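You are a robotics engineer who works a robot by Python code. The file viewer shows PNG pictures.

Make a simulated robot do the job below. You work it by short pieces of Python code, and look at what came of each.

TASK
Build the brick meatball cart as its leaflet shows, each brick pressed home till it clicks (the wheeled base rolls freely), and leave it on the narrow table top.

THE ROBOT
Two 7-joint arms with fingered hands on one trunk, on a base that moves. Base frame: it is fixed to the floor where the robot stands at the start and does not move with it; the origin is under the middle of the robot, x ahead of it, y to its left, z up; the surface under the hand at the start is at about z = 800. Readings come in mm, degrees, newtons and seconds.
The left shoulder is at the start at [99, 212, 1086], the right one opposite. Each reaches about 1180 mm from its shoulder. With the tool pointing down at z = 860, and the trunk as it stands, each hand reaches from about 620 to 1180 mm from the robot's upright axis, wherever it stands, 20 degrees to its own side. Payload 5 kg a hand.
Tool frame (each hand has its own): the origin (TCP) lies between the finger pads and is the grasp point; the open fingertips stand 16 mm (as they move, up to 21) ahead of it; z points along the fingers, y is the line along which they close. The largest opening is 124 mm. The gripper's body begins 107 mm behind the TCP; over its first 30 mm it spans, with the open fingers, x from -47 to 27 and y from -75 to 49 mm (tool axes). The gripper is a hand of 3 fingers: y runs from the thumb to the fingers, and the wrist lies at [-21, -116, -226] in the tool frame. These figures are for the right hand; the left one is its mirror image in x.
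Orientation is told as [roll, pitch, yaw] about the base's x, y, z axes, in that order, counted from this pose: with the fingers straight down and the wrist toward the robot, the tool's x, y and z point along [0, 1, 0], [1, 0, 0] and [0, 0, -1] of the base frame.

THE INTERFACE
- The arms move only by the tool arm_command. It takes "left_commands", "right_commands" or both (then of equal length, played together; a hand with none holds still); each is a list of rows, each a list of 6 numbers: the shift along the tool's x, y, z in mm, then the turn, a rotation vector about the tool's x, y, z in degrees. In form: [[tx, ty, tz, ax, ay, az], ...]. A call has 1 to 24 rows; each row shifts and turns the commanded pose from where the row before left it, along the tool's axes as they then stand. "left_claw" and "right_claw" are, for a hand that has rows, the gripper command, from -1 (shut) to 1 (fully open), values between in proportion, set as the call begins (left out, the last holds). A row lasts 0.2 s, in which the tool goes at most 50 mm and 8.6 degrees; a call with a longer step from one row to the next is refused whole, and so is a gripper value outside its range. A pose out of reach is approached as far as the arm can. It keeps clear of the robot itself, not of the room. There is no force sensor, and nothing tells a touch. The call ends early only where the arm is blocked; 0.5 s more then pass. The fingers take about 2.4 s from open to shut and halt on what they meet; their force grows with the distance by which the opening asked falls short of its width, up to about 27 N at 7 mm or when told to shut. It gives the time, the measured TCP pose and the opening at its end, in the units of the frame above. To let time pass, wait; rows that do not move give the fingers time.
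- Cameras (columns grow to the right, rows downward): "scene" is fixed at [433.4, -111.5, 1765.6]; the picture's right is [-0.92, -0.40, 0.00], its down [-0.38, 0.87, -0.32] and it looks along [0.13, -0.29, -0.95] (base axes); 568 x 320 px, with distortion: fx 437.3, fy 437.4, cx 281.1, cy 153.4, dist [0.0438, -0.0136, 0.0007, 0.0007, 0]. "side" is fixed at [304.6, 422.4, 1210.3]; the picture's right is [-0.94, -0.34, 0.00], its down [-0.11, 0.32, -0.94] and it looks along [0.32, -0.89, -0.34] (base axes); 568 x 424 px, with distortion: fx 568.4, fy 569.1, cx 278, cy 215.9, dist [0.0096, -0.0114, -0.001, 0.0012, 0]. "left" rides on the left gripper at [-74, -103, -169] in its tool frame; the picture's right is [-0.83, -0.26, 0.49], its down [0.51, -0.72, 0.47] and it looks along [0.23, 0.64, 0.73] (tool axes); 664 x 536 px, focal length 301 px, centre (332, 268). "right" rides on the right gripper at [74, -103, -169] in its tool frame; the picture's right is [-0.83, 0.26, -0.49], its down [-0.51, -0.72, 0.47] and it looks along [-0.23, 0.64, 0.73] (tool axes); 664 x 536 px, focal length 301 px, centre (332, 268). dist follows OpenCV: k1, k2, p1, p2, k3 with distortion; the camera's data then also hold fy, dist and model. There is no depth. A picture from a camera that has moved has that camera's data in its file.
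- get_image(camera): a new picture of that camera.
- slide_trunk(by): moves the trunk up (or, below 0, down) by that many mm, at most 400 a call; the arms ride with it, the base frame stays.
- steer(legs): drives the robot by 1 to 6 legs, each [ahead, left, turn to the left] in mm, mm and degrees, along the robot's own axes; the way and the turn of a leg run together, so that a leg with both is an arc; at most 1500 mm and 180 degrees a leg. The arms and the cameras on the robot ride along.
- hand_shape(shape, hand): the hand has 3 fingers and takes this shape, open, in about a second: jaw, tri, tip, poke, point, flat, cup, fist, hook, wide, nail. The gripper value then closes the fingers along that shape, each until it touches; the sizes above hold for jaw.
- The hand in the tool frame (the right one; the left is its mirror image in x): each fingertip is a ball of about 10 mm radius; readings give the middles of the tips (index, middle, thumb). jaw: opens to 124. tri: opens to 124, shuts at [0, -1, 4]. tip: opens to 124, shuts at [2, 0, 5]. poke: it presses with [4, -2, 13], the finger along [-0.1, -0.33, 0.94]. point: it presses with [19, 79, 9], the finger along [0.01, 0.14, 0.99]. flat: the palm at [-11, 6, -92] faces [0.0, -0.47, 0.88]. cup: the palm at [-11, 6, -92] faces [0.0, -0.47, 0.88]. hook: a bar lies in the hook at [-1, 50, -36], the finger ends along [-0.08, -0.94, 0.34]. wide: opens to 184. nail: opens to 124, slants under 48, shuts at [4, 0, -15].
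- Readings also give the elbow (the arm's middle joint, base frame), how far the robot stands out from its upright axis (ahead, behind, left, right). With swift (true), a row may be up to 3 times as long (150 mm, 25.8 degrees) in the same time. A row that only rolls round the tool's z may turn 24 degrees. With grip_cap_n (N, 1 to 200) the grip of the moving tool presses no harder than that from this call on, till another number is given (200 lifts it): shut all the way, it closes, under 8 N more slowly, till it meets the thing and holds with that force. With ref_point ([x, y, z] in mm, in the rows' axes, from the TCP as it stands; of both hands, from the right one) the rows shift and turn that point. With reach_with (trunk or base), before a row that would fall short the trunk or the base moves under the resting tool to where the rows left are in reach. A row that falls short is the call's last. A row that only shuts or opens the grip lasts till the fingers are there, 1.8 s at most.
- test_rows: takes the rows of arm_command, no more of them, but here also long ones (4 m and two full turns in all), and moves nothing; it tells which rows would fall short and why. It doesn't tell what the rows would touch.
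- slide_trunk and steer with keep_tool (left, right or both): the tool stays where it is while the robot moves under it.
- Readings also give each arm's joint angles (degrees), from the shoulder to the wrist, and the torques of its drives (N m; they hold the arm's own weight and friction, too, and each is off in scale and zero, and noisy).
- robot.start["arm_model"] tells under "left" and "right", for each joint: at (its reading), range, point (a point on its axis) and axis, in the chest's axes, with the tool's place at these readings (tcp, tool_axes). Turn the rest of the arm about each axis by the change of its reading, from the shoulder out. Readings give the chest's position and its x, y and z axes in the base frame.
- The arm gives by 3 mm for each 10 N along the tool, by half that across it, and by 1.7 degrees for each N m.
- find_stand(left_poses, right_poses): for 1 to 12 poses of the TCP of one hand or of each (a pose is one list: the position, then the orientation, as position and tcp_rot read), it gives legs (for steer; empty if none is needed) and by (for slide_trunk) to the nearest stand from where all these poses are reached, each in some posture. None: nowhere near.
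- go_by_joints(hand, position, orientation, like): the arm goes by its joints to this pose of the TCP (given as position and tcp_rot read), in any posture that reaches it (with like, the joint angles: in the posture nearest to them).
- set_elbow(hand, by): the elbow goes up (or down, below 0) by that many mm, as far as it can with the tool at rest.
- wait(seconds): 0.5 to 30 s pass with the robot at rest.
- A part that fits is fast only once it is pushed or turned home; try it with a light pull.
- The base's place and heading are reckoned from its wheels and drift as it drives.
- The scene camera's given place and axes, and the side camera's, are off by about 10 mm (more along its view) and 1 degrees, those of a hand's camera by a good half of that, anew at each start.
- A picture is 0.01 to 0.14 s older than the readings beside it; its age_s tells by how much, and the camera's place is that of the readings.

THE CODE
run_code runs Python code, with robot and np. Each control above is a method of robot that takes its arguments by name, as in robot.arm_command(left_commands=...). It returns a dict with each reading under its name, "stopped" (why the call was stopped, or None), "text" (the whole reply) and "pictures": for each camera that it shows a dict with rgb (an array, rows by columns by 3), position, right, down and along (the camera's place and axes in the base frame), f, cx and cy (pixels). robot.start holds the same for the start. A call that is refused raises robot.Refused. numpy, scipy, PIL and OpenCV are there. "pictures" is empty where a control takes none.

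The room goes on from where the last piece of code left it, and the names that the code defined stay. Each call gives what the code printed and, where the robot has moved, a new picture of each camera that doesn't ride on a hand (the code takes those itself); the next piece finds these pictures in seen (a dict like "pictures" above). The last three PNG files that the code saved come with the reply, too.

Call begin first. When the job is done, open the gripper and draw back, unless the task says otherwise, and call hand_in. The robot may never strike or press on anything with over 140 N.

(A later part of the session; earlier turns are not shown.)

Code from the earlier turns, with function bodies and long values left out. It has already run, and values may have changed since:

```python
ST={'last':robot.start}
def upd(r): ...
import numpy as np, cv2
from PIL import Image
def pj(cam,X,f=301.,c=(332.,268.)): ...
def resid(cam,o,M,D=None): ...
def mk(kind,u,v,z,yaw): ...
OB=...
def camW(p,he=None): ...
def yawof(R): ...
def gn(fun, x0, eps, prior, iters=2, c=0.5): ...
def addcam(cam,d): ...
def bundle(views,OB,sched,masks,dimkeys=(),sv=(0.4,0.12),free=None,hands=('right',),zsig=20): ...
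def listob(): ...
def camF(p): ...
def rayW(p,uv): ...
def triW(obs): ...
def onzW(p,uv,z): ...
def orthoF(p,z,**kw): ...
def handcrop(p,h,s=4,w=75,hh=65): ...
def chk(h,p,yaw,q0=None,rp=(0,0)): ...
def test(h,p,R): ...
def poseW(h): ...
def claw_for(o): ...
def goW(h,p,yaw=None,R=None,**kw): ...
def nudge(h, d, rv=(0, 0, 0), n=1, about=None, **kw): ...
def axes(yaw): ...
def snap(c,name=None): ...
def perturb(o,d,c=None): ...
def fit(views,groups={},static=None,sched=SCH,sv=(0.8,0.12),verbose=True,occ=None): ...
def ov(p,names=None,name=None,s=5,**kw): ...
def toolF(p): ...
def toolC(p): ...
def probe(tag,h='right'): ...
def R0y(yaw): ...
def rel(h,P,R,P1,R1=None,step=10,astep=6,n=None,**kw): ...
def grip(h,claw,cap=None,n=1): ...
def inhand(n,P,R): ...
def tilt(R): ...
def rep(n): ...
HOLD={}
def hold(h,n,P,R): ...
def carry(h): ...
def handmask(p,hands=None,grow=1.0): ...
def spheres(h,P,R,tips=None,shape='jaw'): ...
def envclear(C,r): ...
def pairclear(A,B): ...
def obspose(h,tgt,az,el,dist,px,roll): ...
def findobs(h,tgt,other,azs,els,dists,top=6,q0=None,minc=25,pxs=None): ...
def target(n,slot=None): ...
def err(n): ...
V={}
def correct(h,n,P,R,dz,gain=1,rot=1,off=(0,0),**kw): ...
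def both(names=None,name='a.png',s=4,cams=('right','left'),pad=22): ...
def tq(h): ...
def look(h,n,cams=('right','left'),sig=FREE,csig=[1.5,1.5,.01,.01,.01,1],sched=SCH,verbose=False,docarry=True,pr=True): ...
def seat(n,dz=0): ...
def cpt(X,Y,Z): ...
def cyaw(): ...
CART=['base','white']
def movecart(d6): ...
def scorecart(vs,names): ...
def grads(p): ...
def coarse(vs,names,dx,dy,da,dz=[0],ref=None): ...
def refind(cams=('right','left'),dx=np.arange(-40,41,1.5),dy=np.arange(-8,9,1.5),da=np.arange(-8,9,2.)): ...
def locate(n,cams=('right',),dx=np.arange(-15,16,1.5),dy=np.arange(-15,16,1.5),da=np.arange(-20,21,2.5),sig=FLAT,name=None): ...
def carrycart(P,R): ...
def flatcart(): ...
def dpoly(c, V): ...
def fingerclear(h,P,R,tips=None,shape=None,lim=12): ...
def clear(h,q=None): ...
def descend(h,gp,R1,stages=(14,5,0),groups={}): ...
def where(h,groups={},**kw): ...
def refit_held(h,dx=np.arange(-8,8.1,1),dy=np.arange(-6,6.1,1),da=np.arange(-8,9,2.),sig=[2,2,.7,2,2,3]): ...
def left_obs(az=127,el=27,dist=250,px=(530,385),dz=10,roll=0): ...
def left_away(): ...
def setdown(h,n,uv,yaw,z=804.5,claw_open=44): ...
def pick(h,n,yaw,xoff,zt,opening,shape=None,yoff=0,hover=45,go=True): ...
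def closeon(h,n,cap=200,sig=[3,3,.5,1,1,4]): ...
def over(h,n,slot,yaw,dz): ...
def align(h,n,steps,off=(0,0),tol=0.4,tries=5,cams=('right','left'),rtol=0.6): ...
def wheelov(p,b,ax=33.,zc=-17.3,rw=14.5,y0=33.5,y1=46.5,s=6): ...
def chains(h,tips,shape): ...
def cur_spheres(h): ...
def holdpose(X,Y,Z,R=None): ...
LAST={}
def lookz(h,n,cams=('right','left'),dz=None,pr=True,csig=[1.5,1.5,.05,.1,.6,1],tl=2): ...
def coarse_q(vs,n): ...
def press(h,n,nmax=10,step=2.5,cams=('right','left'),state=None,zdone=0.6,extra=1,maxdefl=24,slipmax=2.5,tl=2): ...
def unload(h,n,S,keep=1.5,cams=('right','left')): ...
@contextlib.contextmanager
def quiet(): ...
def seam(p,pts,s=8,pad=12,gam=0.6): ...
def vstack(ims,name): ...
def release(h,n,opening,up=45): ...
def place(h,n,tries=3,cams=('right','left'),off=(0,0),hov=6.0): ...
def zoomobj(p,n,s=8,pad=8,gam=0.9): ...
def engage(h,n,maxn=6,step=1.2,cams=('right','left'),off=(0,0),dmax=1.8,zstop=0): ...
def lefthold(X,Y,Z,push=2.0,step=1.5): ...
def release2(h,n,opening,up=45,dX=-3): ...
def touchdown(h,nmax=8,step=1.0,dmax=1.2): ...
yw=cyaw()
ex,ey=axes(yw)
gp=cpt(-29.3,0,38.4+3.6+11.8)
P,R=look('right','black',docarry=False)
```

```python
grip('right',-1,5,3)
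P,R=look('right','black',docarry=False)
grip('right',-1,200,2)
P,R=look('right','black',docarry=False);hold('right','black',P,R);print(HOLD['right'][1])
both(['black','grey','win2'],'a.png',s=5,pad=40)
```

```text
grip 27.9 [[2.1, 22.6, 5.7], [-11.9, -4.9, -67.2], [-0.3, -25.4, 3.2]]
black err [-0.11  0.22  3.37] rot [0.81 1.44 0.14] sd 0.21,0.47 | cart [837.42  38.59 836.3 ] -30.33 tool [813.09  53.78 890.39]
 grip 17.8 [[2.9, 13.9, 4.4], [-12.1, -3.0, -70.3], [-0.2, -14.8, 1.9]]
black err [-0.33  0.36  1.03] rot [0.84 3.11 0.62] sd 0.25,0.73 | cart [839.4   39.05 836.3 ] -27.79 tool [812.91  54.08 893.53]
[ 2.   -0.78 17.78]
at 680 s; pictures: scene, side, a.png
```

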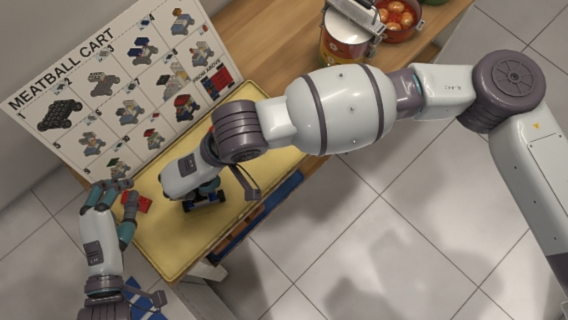

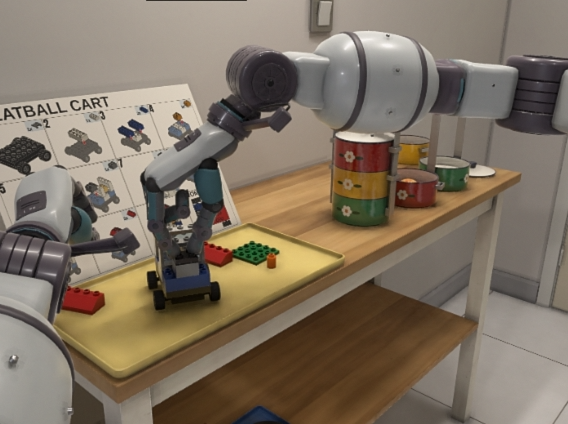

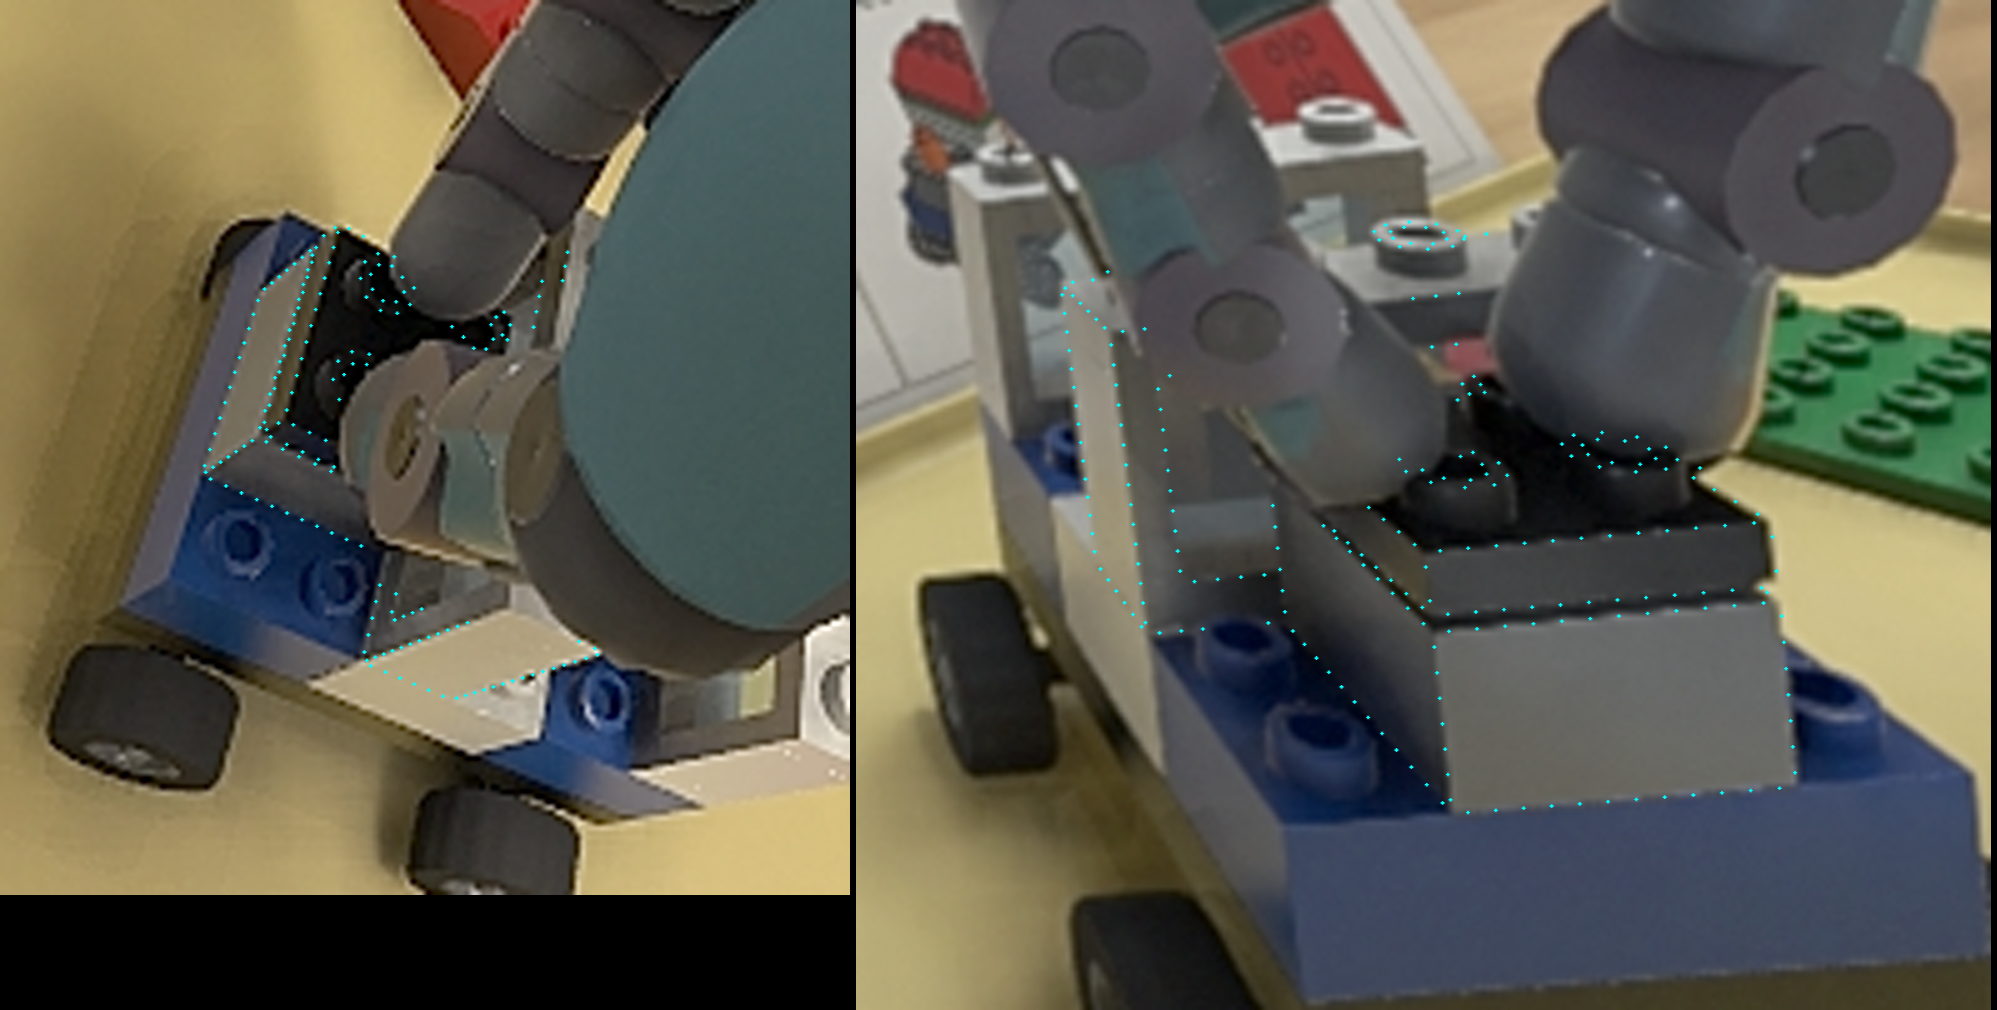

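```python
LAST['black']=(np.array([0,0,1.0]),np.zeros(3))
S=press('right','black',nmax=5,step=1.8,zdone=0.35,extra=1,maxdefl=9,tl=3)
both(['black','grey','win2'],'a.png',s=5,pad=40)
```

```text
black z -0.41 xy [ 0.   -0.02] rot [0.21 1.29 0.03] sd 0.31 | cart [838.34  40.21 836.31] -26.32 tilt [-0.02  0.01] tool [812.64  54.19 893.95] [ 2.79 -1.52 19.62]
     defl 2.2 dtq -3.6 [[6.6, 13.2, 4.8], [1.6, -14.2, 2.1]]
black z 0.11 xy [-0.03 -0.05] rot [-1.4  -0.65  0.07] sd 0.28 | cart [839.43  40.49 836.3 ] -24.97 tilt [-0.02  0.02] tool [812.03  53.97 892.81] [ 1.54 -0.92 17.98]
     defl 2.9 dtq -6.5 [[6.5, 12.0, 3.0], [1.6, -14.2, 2.1]]
at 681 s; pictures: scene, side, a.png
```

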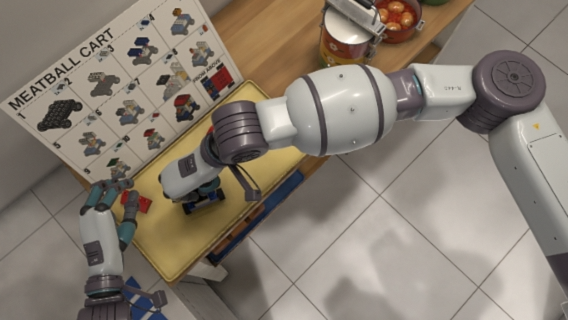

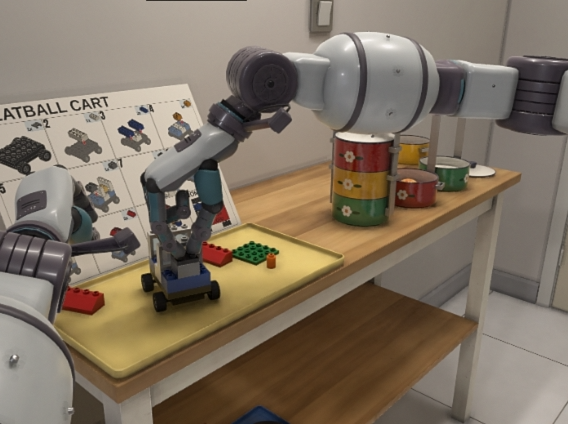

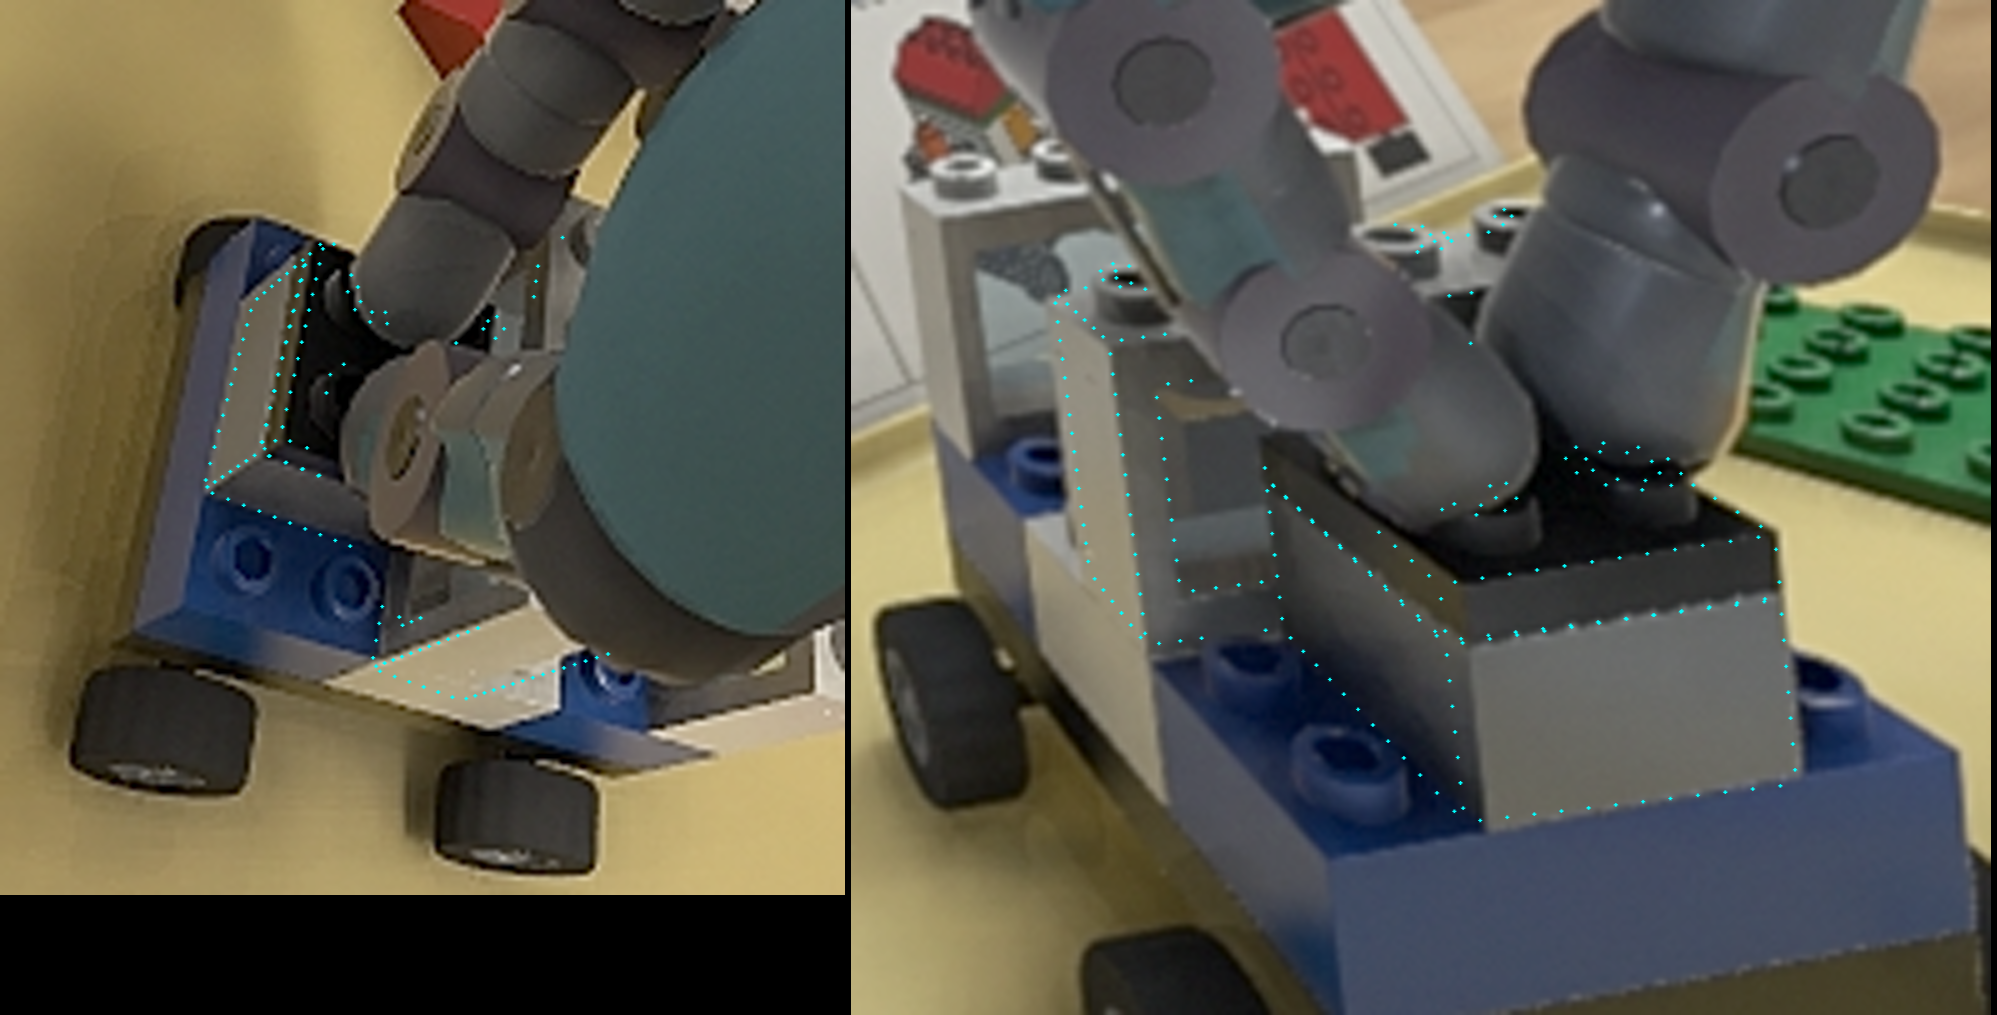

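```python
nudge('right',[0,0,10],n=6,claw=claw_for(21),grip_cap_n=200);HOLD.pop('right')
nudge('right',[0,0,30],n=4);grip('right',claw_for(46),200,1)
flatcart();seat('black');CART.append('black')
refind(dx=np.arange(-15,16,1.5),dy=np.arange(-6,7,1.5),da=np.arange(-8,9,1.5));flatcart()
P,R=look('right','black',docarry=False);flatcart()
both(CART,'a.png',s=4)
```

```text
grip 44.8 [[0.7, 33.4, 5.3], [-13.3, -3.7, -57.6], [-0.5, -32.5, 3.8]]
 coarse base [4.5 3.  0.  4. ] 9000.0 2293.0
black err [-0.16  0.18  0.04] rot [0.26 0.8  0.47] sd 0.20,0.46 | cart [844.02  41.33 836.3 ] -20.99 tool [812.38  53.13 926.16]
at 685 s; pictures: scene, side, a.png
```

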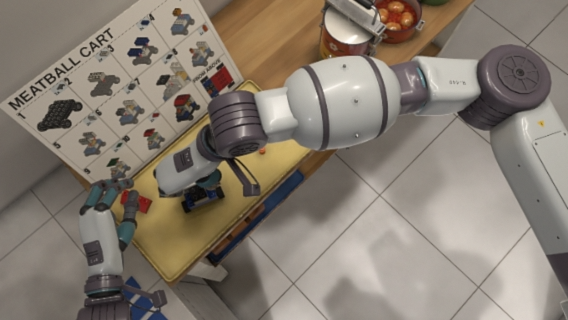

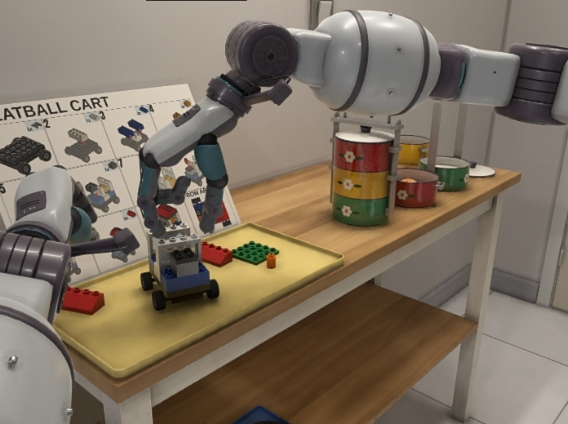

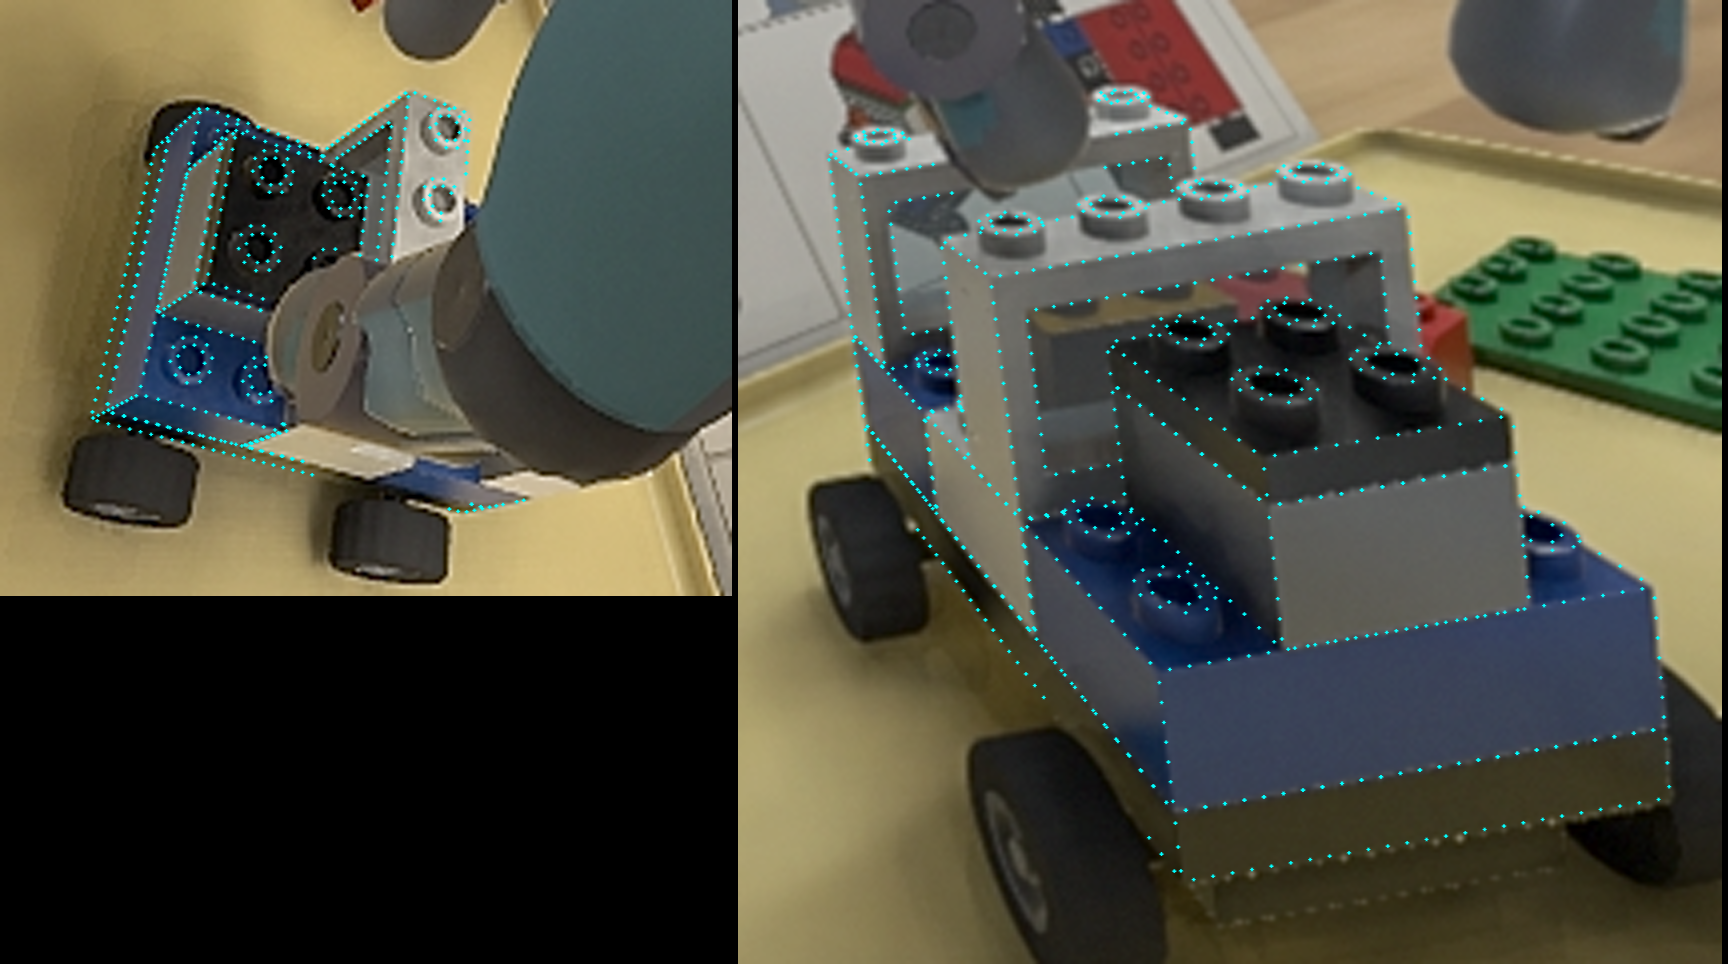

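```python
im=V['left']['rgb'];Image.fromarray(im[300:480,480:664]).resize((1104,1080),Image.LANCZOS).save('a.png')
```

```text
at 685 s; pictures: a.png
```

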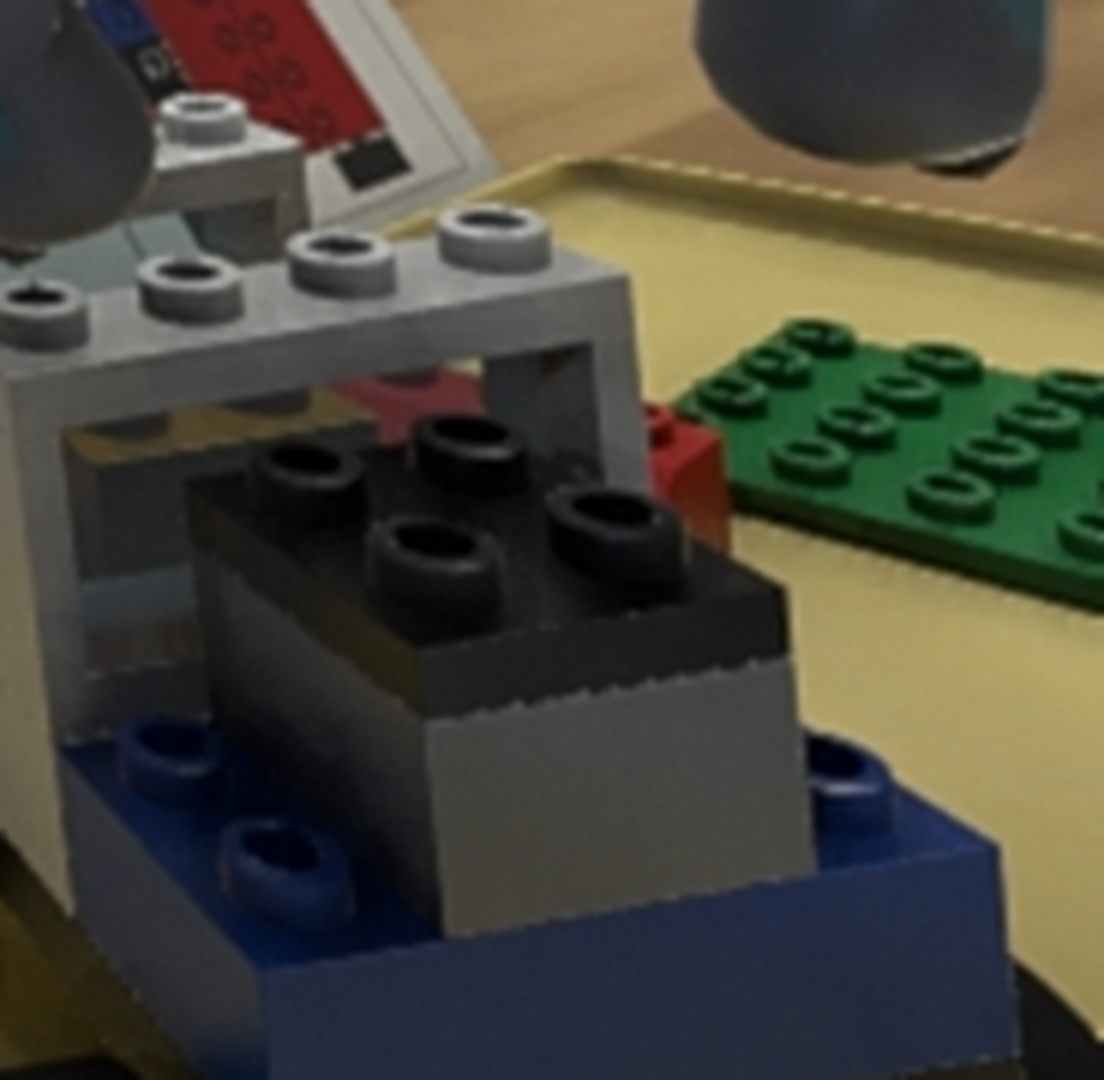

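```python
print(cyaw())
for y in (69,55,45):
    q=chk('right',[806,-122,900],y);q=chk('right',[806,-122,826],y,q0=q)
    fingerclear('right',np.array([806.3,-121.7,826]),R0y(y),tips=[[1.5,23,5],[-13,-5,-58],[0,-25,3.5]])
```

```text
69.0101242339921
right [806, -122, 900] 69 [116.  45. -70.  92.  98. -69. -24.] err 0.0 margin 46 elb [ 458. -522. 1032.] [ 44. 156.]
right [806, -122, 826] 69 [106.  43. -64.  92.  91. -68. -26.] err 0.0 margin 47 elb [ 449. -515.  970.] [32. 87.]
  clear: thumb0:orange 6.4,floor 7.0 | index0:green 9.6,orange 5.5,floor 6.5 | index1:orange 10.8 | middle0:floor 69.5
right [806, -122, 900] 55 [115.  46. -69.  97.  87. -66.  -6.] err 0.0 margin 47 elb [ 449. -532. 1028.] [ 60. 171.]
right [806, -122, 826] 55 [105.  45. -64.  97.  81. -65.  -8.] err 0.0 margin 47 elb [ 439. -526.  969.] [ 50. 102.]
  clear: thumb0:orange 6.6,floor 7.0 | index0:green 5.1,orange 5.5,floor 6.5 | index1:orange 10.8 | middle0:floor 69.5
right [806, -122, 900] 45 [114.  47. -69. 101.  80. -67.   7.] err 0.0 margin 43 elb [ 445. -535. 1026.] [ 72. 170.]
right [806, -122, 826] 45 [105.  46. -65. 101.  74. -65.   6.] err 0.0 margin 43 elb [ 435. -531.  972.] [ 63. 110.]
  clear: thumb0:orange 6.4,floor 7.0 | index0:green 2.4,orange 5.4,floor 6.5 | index1:green 10.5,orange 10.7 | middle0:floor 69.5
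at 685 s; pictures: none, as the robot has not moved
```

```python
nudge('right',[0,0,15],n=1)
goW('right',[795,-40,935],55);print(clear('right'))
gp=pick('right','orange',55,-1.3,21.5,29,'tip',hover=50);print(clear('right'))
P,R=descend('right',gp,R0y(55),stages=(20,7,0))
print(R.T@(OB['orange']['t']-P),ST['last']['right_fingertips'])
both(['orange'],'a.png',cams=('right',),s=6,pad=40)
```

```text
[112. 213.]
 grip 27.2 [[2.4, 25.0, 6.0], [-12.3, -5.6, -57.2], [-0.4, -26.6, 3.7]]
right t 690.8 W [ 807.22 -121.92  867.2 ] [ 0.1  0.1 55.2] open 27.1 q [122, 48, -83, 97, 92, -57, -7] elb [ 445. -539. 1059.]
 coarse orange [0. 1. 0. 0.] 476.0 269.0
 fit {'orange': ['51:0.24']}
   orange d [ 0.11 -0.8  -0.    0.   -0.    0.  ] sd [0.26 0.23 0.01 0.01 0.01 4.  ]
   dv [[-1.02, -2.0, -0.21, -0.11, -0.07, -0.04]]
  orange [ 806.46 -121.5   804.46] yaw 0.02 tilt [ 0. -0.]
  clear: thumb0:orange 8.2,floor 6.8 | index0:green 4.2,orange 7.6,floor 5.5 | middle0:floor 67.5
[ 55. 159.]
 at [ 807.36 -122.58  826.3 ] [-0.06 -0.2  55.05] want [ 807.52 -122.24  825.96] [ 46. 126.]
[ 1.39  0.3  21.84] [[2.4, 25.0, 6.0], [-13.1, -4.8, -56.0], [-0.4, -26.6, 3.7]]
at 693 s; pictures: scene, side, a.png
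```

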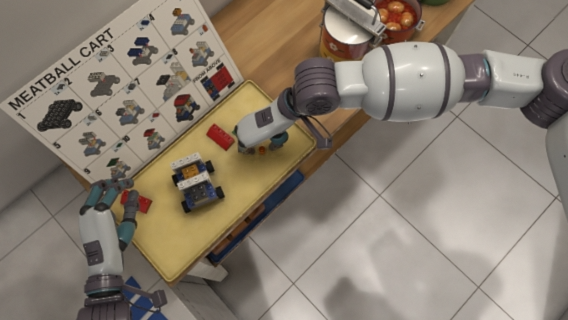

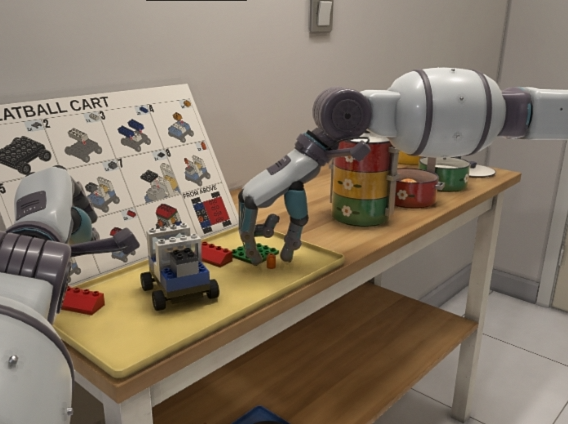

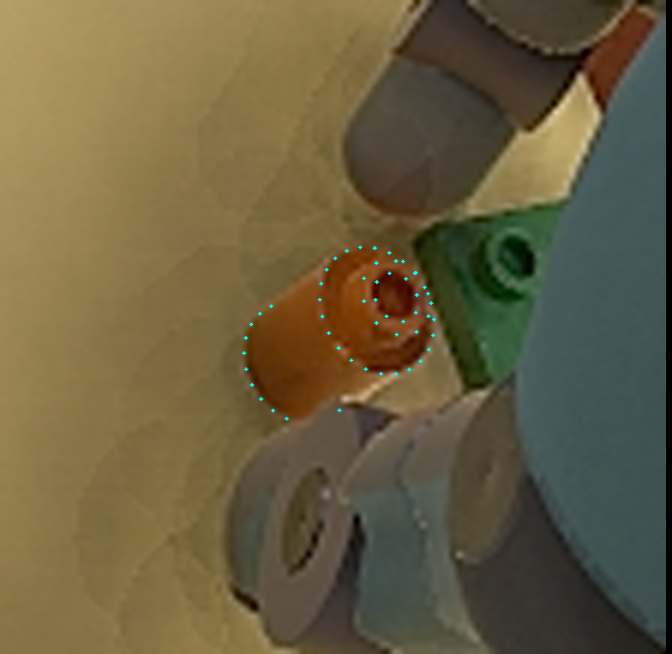

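```python
ex,ey=axes(55)
rel('right',P,R,P+ey*1.1+[0,0,-1.4],n=1);P,R,_=where('right');print(R.T@(OB['orange']['t']-P))
grip('right',-1,3,3);grip('right',-1,11,2)
P,R,p=where('right');hold('right','orange',P,R);refit_held('right',dx=np.arange(-3,3.1,1),dy=np.arange(-3,3.1,1),da=[0],sig=[2,2,.3,3,3,.1])
im1=ov(V['right'],['orange'],s=6,pad=40)
nudge('right',[0,0,20],n=4)
P,R=refit_held('right',dx=[-1,0,1],dy=[-1,0,1],da=[0],sig=[2,2,1,4,4,.1]);print(ST['last']['right_opening'],ST['last']['right_fingertips'])
im2=ov(V['right'],['orange'],s=6,pad=40)
Image.fromarray(im1).save('a.png');Image.fromarray(im2).save('b.png')
```

```text
[ 0.41 -1.15 19.8 ]
 grip 9.7 [[3.3, 14.8, 6.1], [-13.2, -4.9, -62.7], [-0.5, -16.8, 2.7]]
 grip 9.2 [[2.8, 14.2, 6.1], [-12.9, -3.9, -68.8], [-0.4, -16.5, 3.1]]
 coarse orange [1. 1. 0. 0.] 284.0 71.0
 fit {'orange': ['37:0.35']}
   p d [ 0.   -1.07 -0.01 -0.63  0.9  -0.  ] sd [0.55 0.58 0.3  1.71 1.48 0.1 ]
   dv [[-0.62, -0.6, -1.06, -0.18, -0.01, -0.09]]
  orange [ 807.47 -121.56  804.45] yaw 0.02 tilt [-0.63  0.9 ]
  inhand [-0.27 -0.56 19.97]
 coarse orange [0. 1. 0. 0.] 256.0 197.0
 fit {'orange': ['38:0.31']}
   p d [ 0.07 -0.93 -0.11 -0.86  0.35  0.  ] sd [0.77 0.6  0.92 1.64 1.57 0.1 ]
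   dv [[-1.26, -1.52, 0.05, -0.18, -0.08, -0.07]]
  orange [ 807.6  -120.78  824.17] yaw -0.02 tilt [-1.46  1.22]
  inhand [-0.29 -0.47 20.08]
9.7 [[2.8, 14.2, 6.1], [-12.5, -2.9, -70.6], [-0.4, -16.5, 3.1]]
at 697 s; pictures: scene, side, a.png, b.png
```

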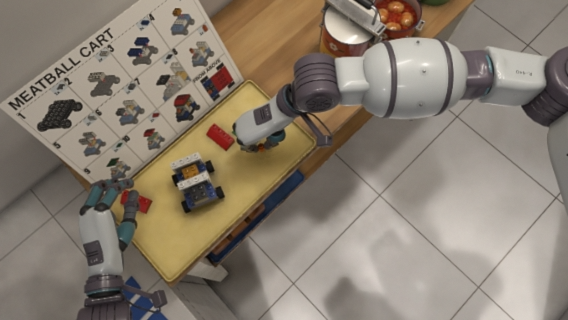

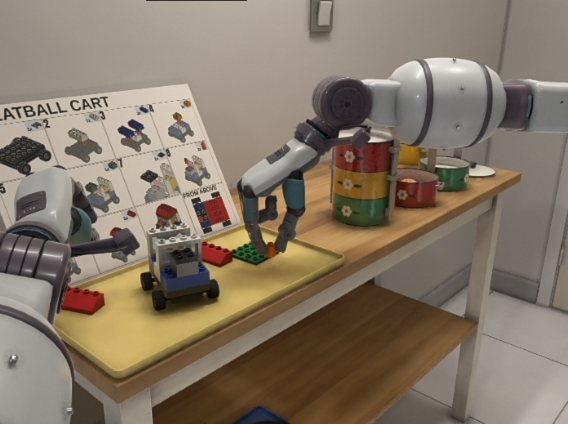

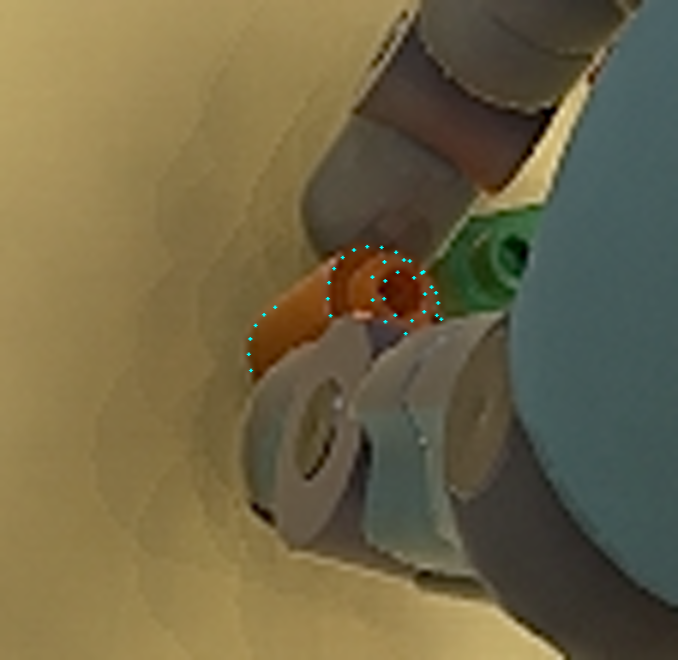

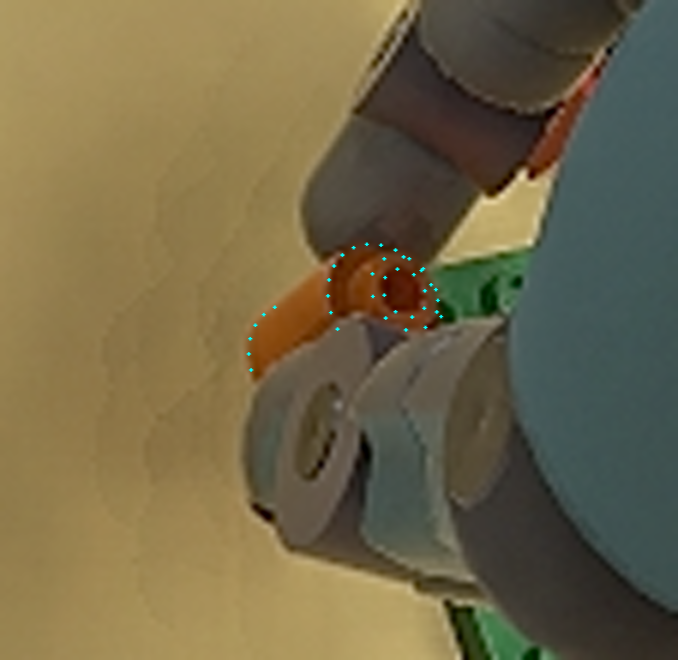

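```python
nudge('right',[0,0,90],n=6)
goW('right',[790,-20,940],70)
over('right','orange','orange',cyaw()+17,25)
left_obs(az=140,el=22,dist=245,dz=42)
print(pairclear(cur_spheres('left'),cur_spheres('right')))
P,R=look('right','orange',sig=[3,3,3,4,4,.1])
both(['black','grey','win2','orange'],'a.png',s=5,pad=30)
```

```text
right t 701.5 W [803.04  49.56 927.  ] [ 0.2  0.1 86.4] open 11.0 q [124, 28, -79, 83, 107, -69, -34] elb [ 539. -400. 1080.]
[117. 184.]
left t 702.5 W [875.47 166.79 932.9 ] [-38.3 -47.9   7.8] open 5.4 q [67, 41, -26, 111, 20, -28, 55] elb [314. 517. 784.]
80.83594216272628
orange err [-1.19 -2.05 25.29] rot [-2.06  0.28  0.02] sd 0.57,1.72 | cart [844.    41.22 836.3 ] -20.99 tool [802.72  48.25 925.6 ] inhand [ 0.61 -1.62 19.22]
at 702 s; pictures: scene, side, a.png
```

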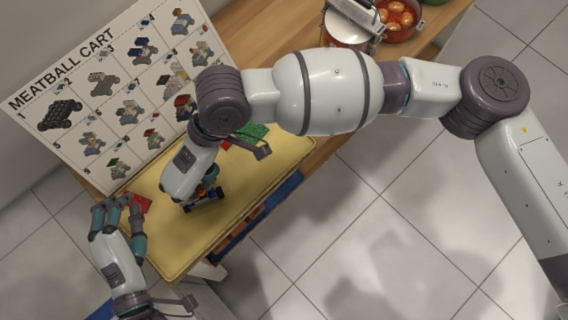

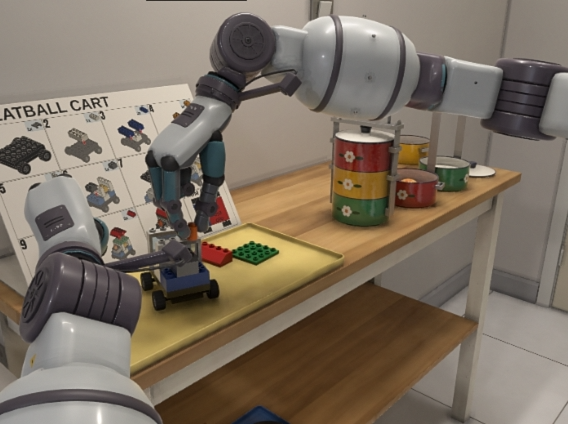

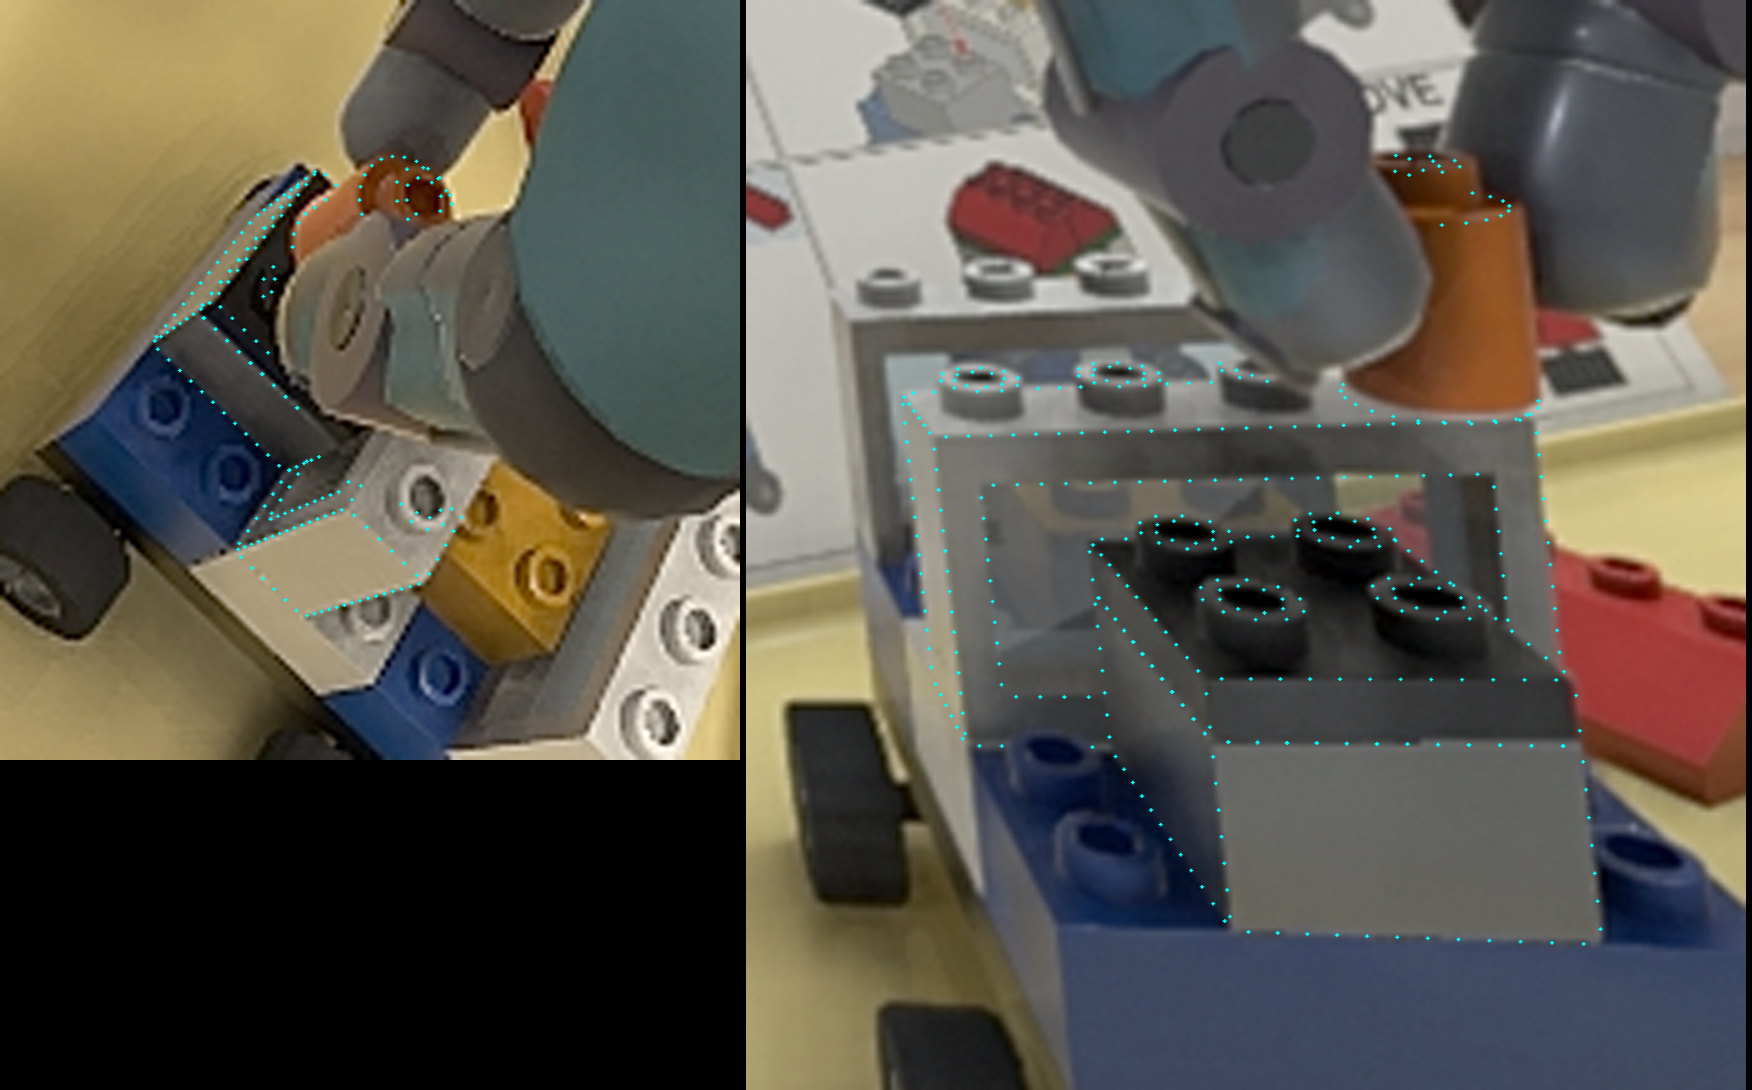

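```python
print(V['left']['mask'].dtype,V['left']['mask'].mean())
```

```text
float32 6738.88
at 702 s; pictures: none, as the robot has not moved
```

```python
if '_snap0' not in globals():_snap0=snap
UNM=[True]
def snap(c,name=None):
    p=_snap0(c,name)
    if UNM[0] and c in('left','right') and 'right' in HOLD and HOLD['right'][0]=='orange':
        im=p['rgb'].astype(float)+1;r,g,b=im[...,0],im[...,1],im[...,2]
        o=((r-g)/(r+g)>0.17)&((g-b)/(g+b)>0.08)
        uv=pj(camF(p),OB['orange']['t'][None]+[0,0,10])[0];yy,xx=np.mgrid[:536,:664];o&=np.hypot(xx-uv[0],yy-uv[1])<45
        o=cv2.morphologyEx(o.astype('u1'),cv2.MORPH_OPEN,np.ones((2,2),'u1'))
        p['om']=o;p['mask'][cv2.dilate(o,np.ones((5,5),'u1'))>0]=p['mask'].max()
    return p
for i in range(3):P,R=look('right','orange',sig=[3,3,3,4,4,.1])
both(['orange','black'],'a.png',s=8,pad=12)
```

```text
orange err [-1.47 -2.6  26.22] rot [-1.72  0.58  0.01] sd 0.50,1.43 | cart [843.98  41.24 836.3 ] -20.99 tool [802.68  48.24 925.66] inhand [ 1.02 -2.03 18.35]
orange err [-2.   -2.09 26.37] rot [ 0.72  2.03 -0.01] sd 0.44,1.29 | cart [843.99  41.23 836.3 ] -20.99 tool [802.68  48.23 925.66] inhand [ 1.36 -1.38 18.2 ]
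orange err [-2.17 -1.8  26.31] rot [ 1.6   2.74 -0.01] sd 0.41,1.19 | cart [843.98  41.24 836.3 ] -20.99 tool [802.67  48.24 925.66] inhand [ 1.44 -1.05 18.25]
at 702 s; pictures: a.png
```

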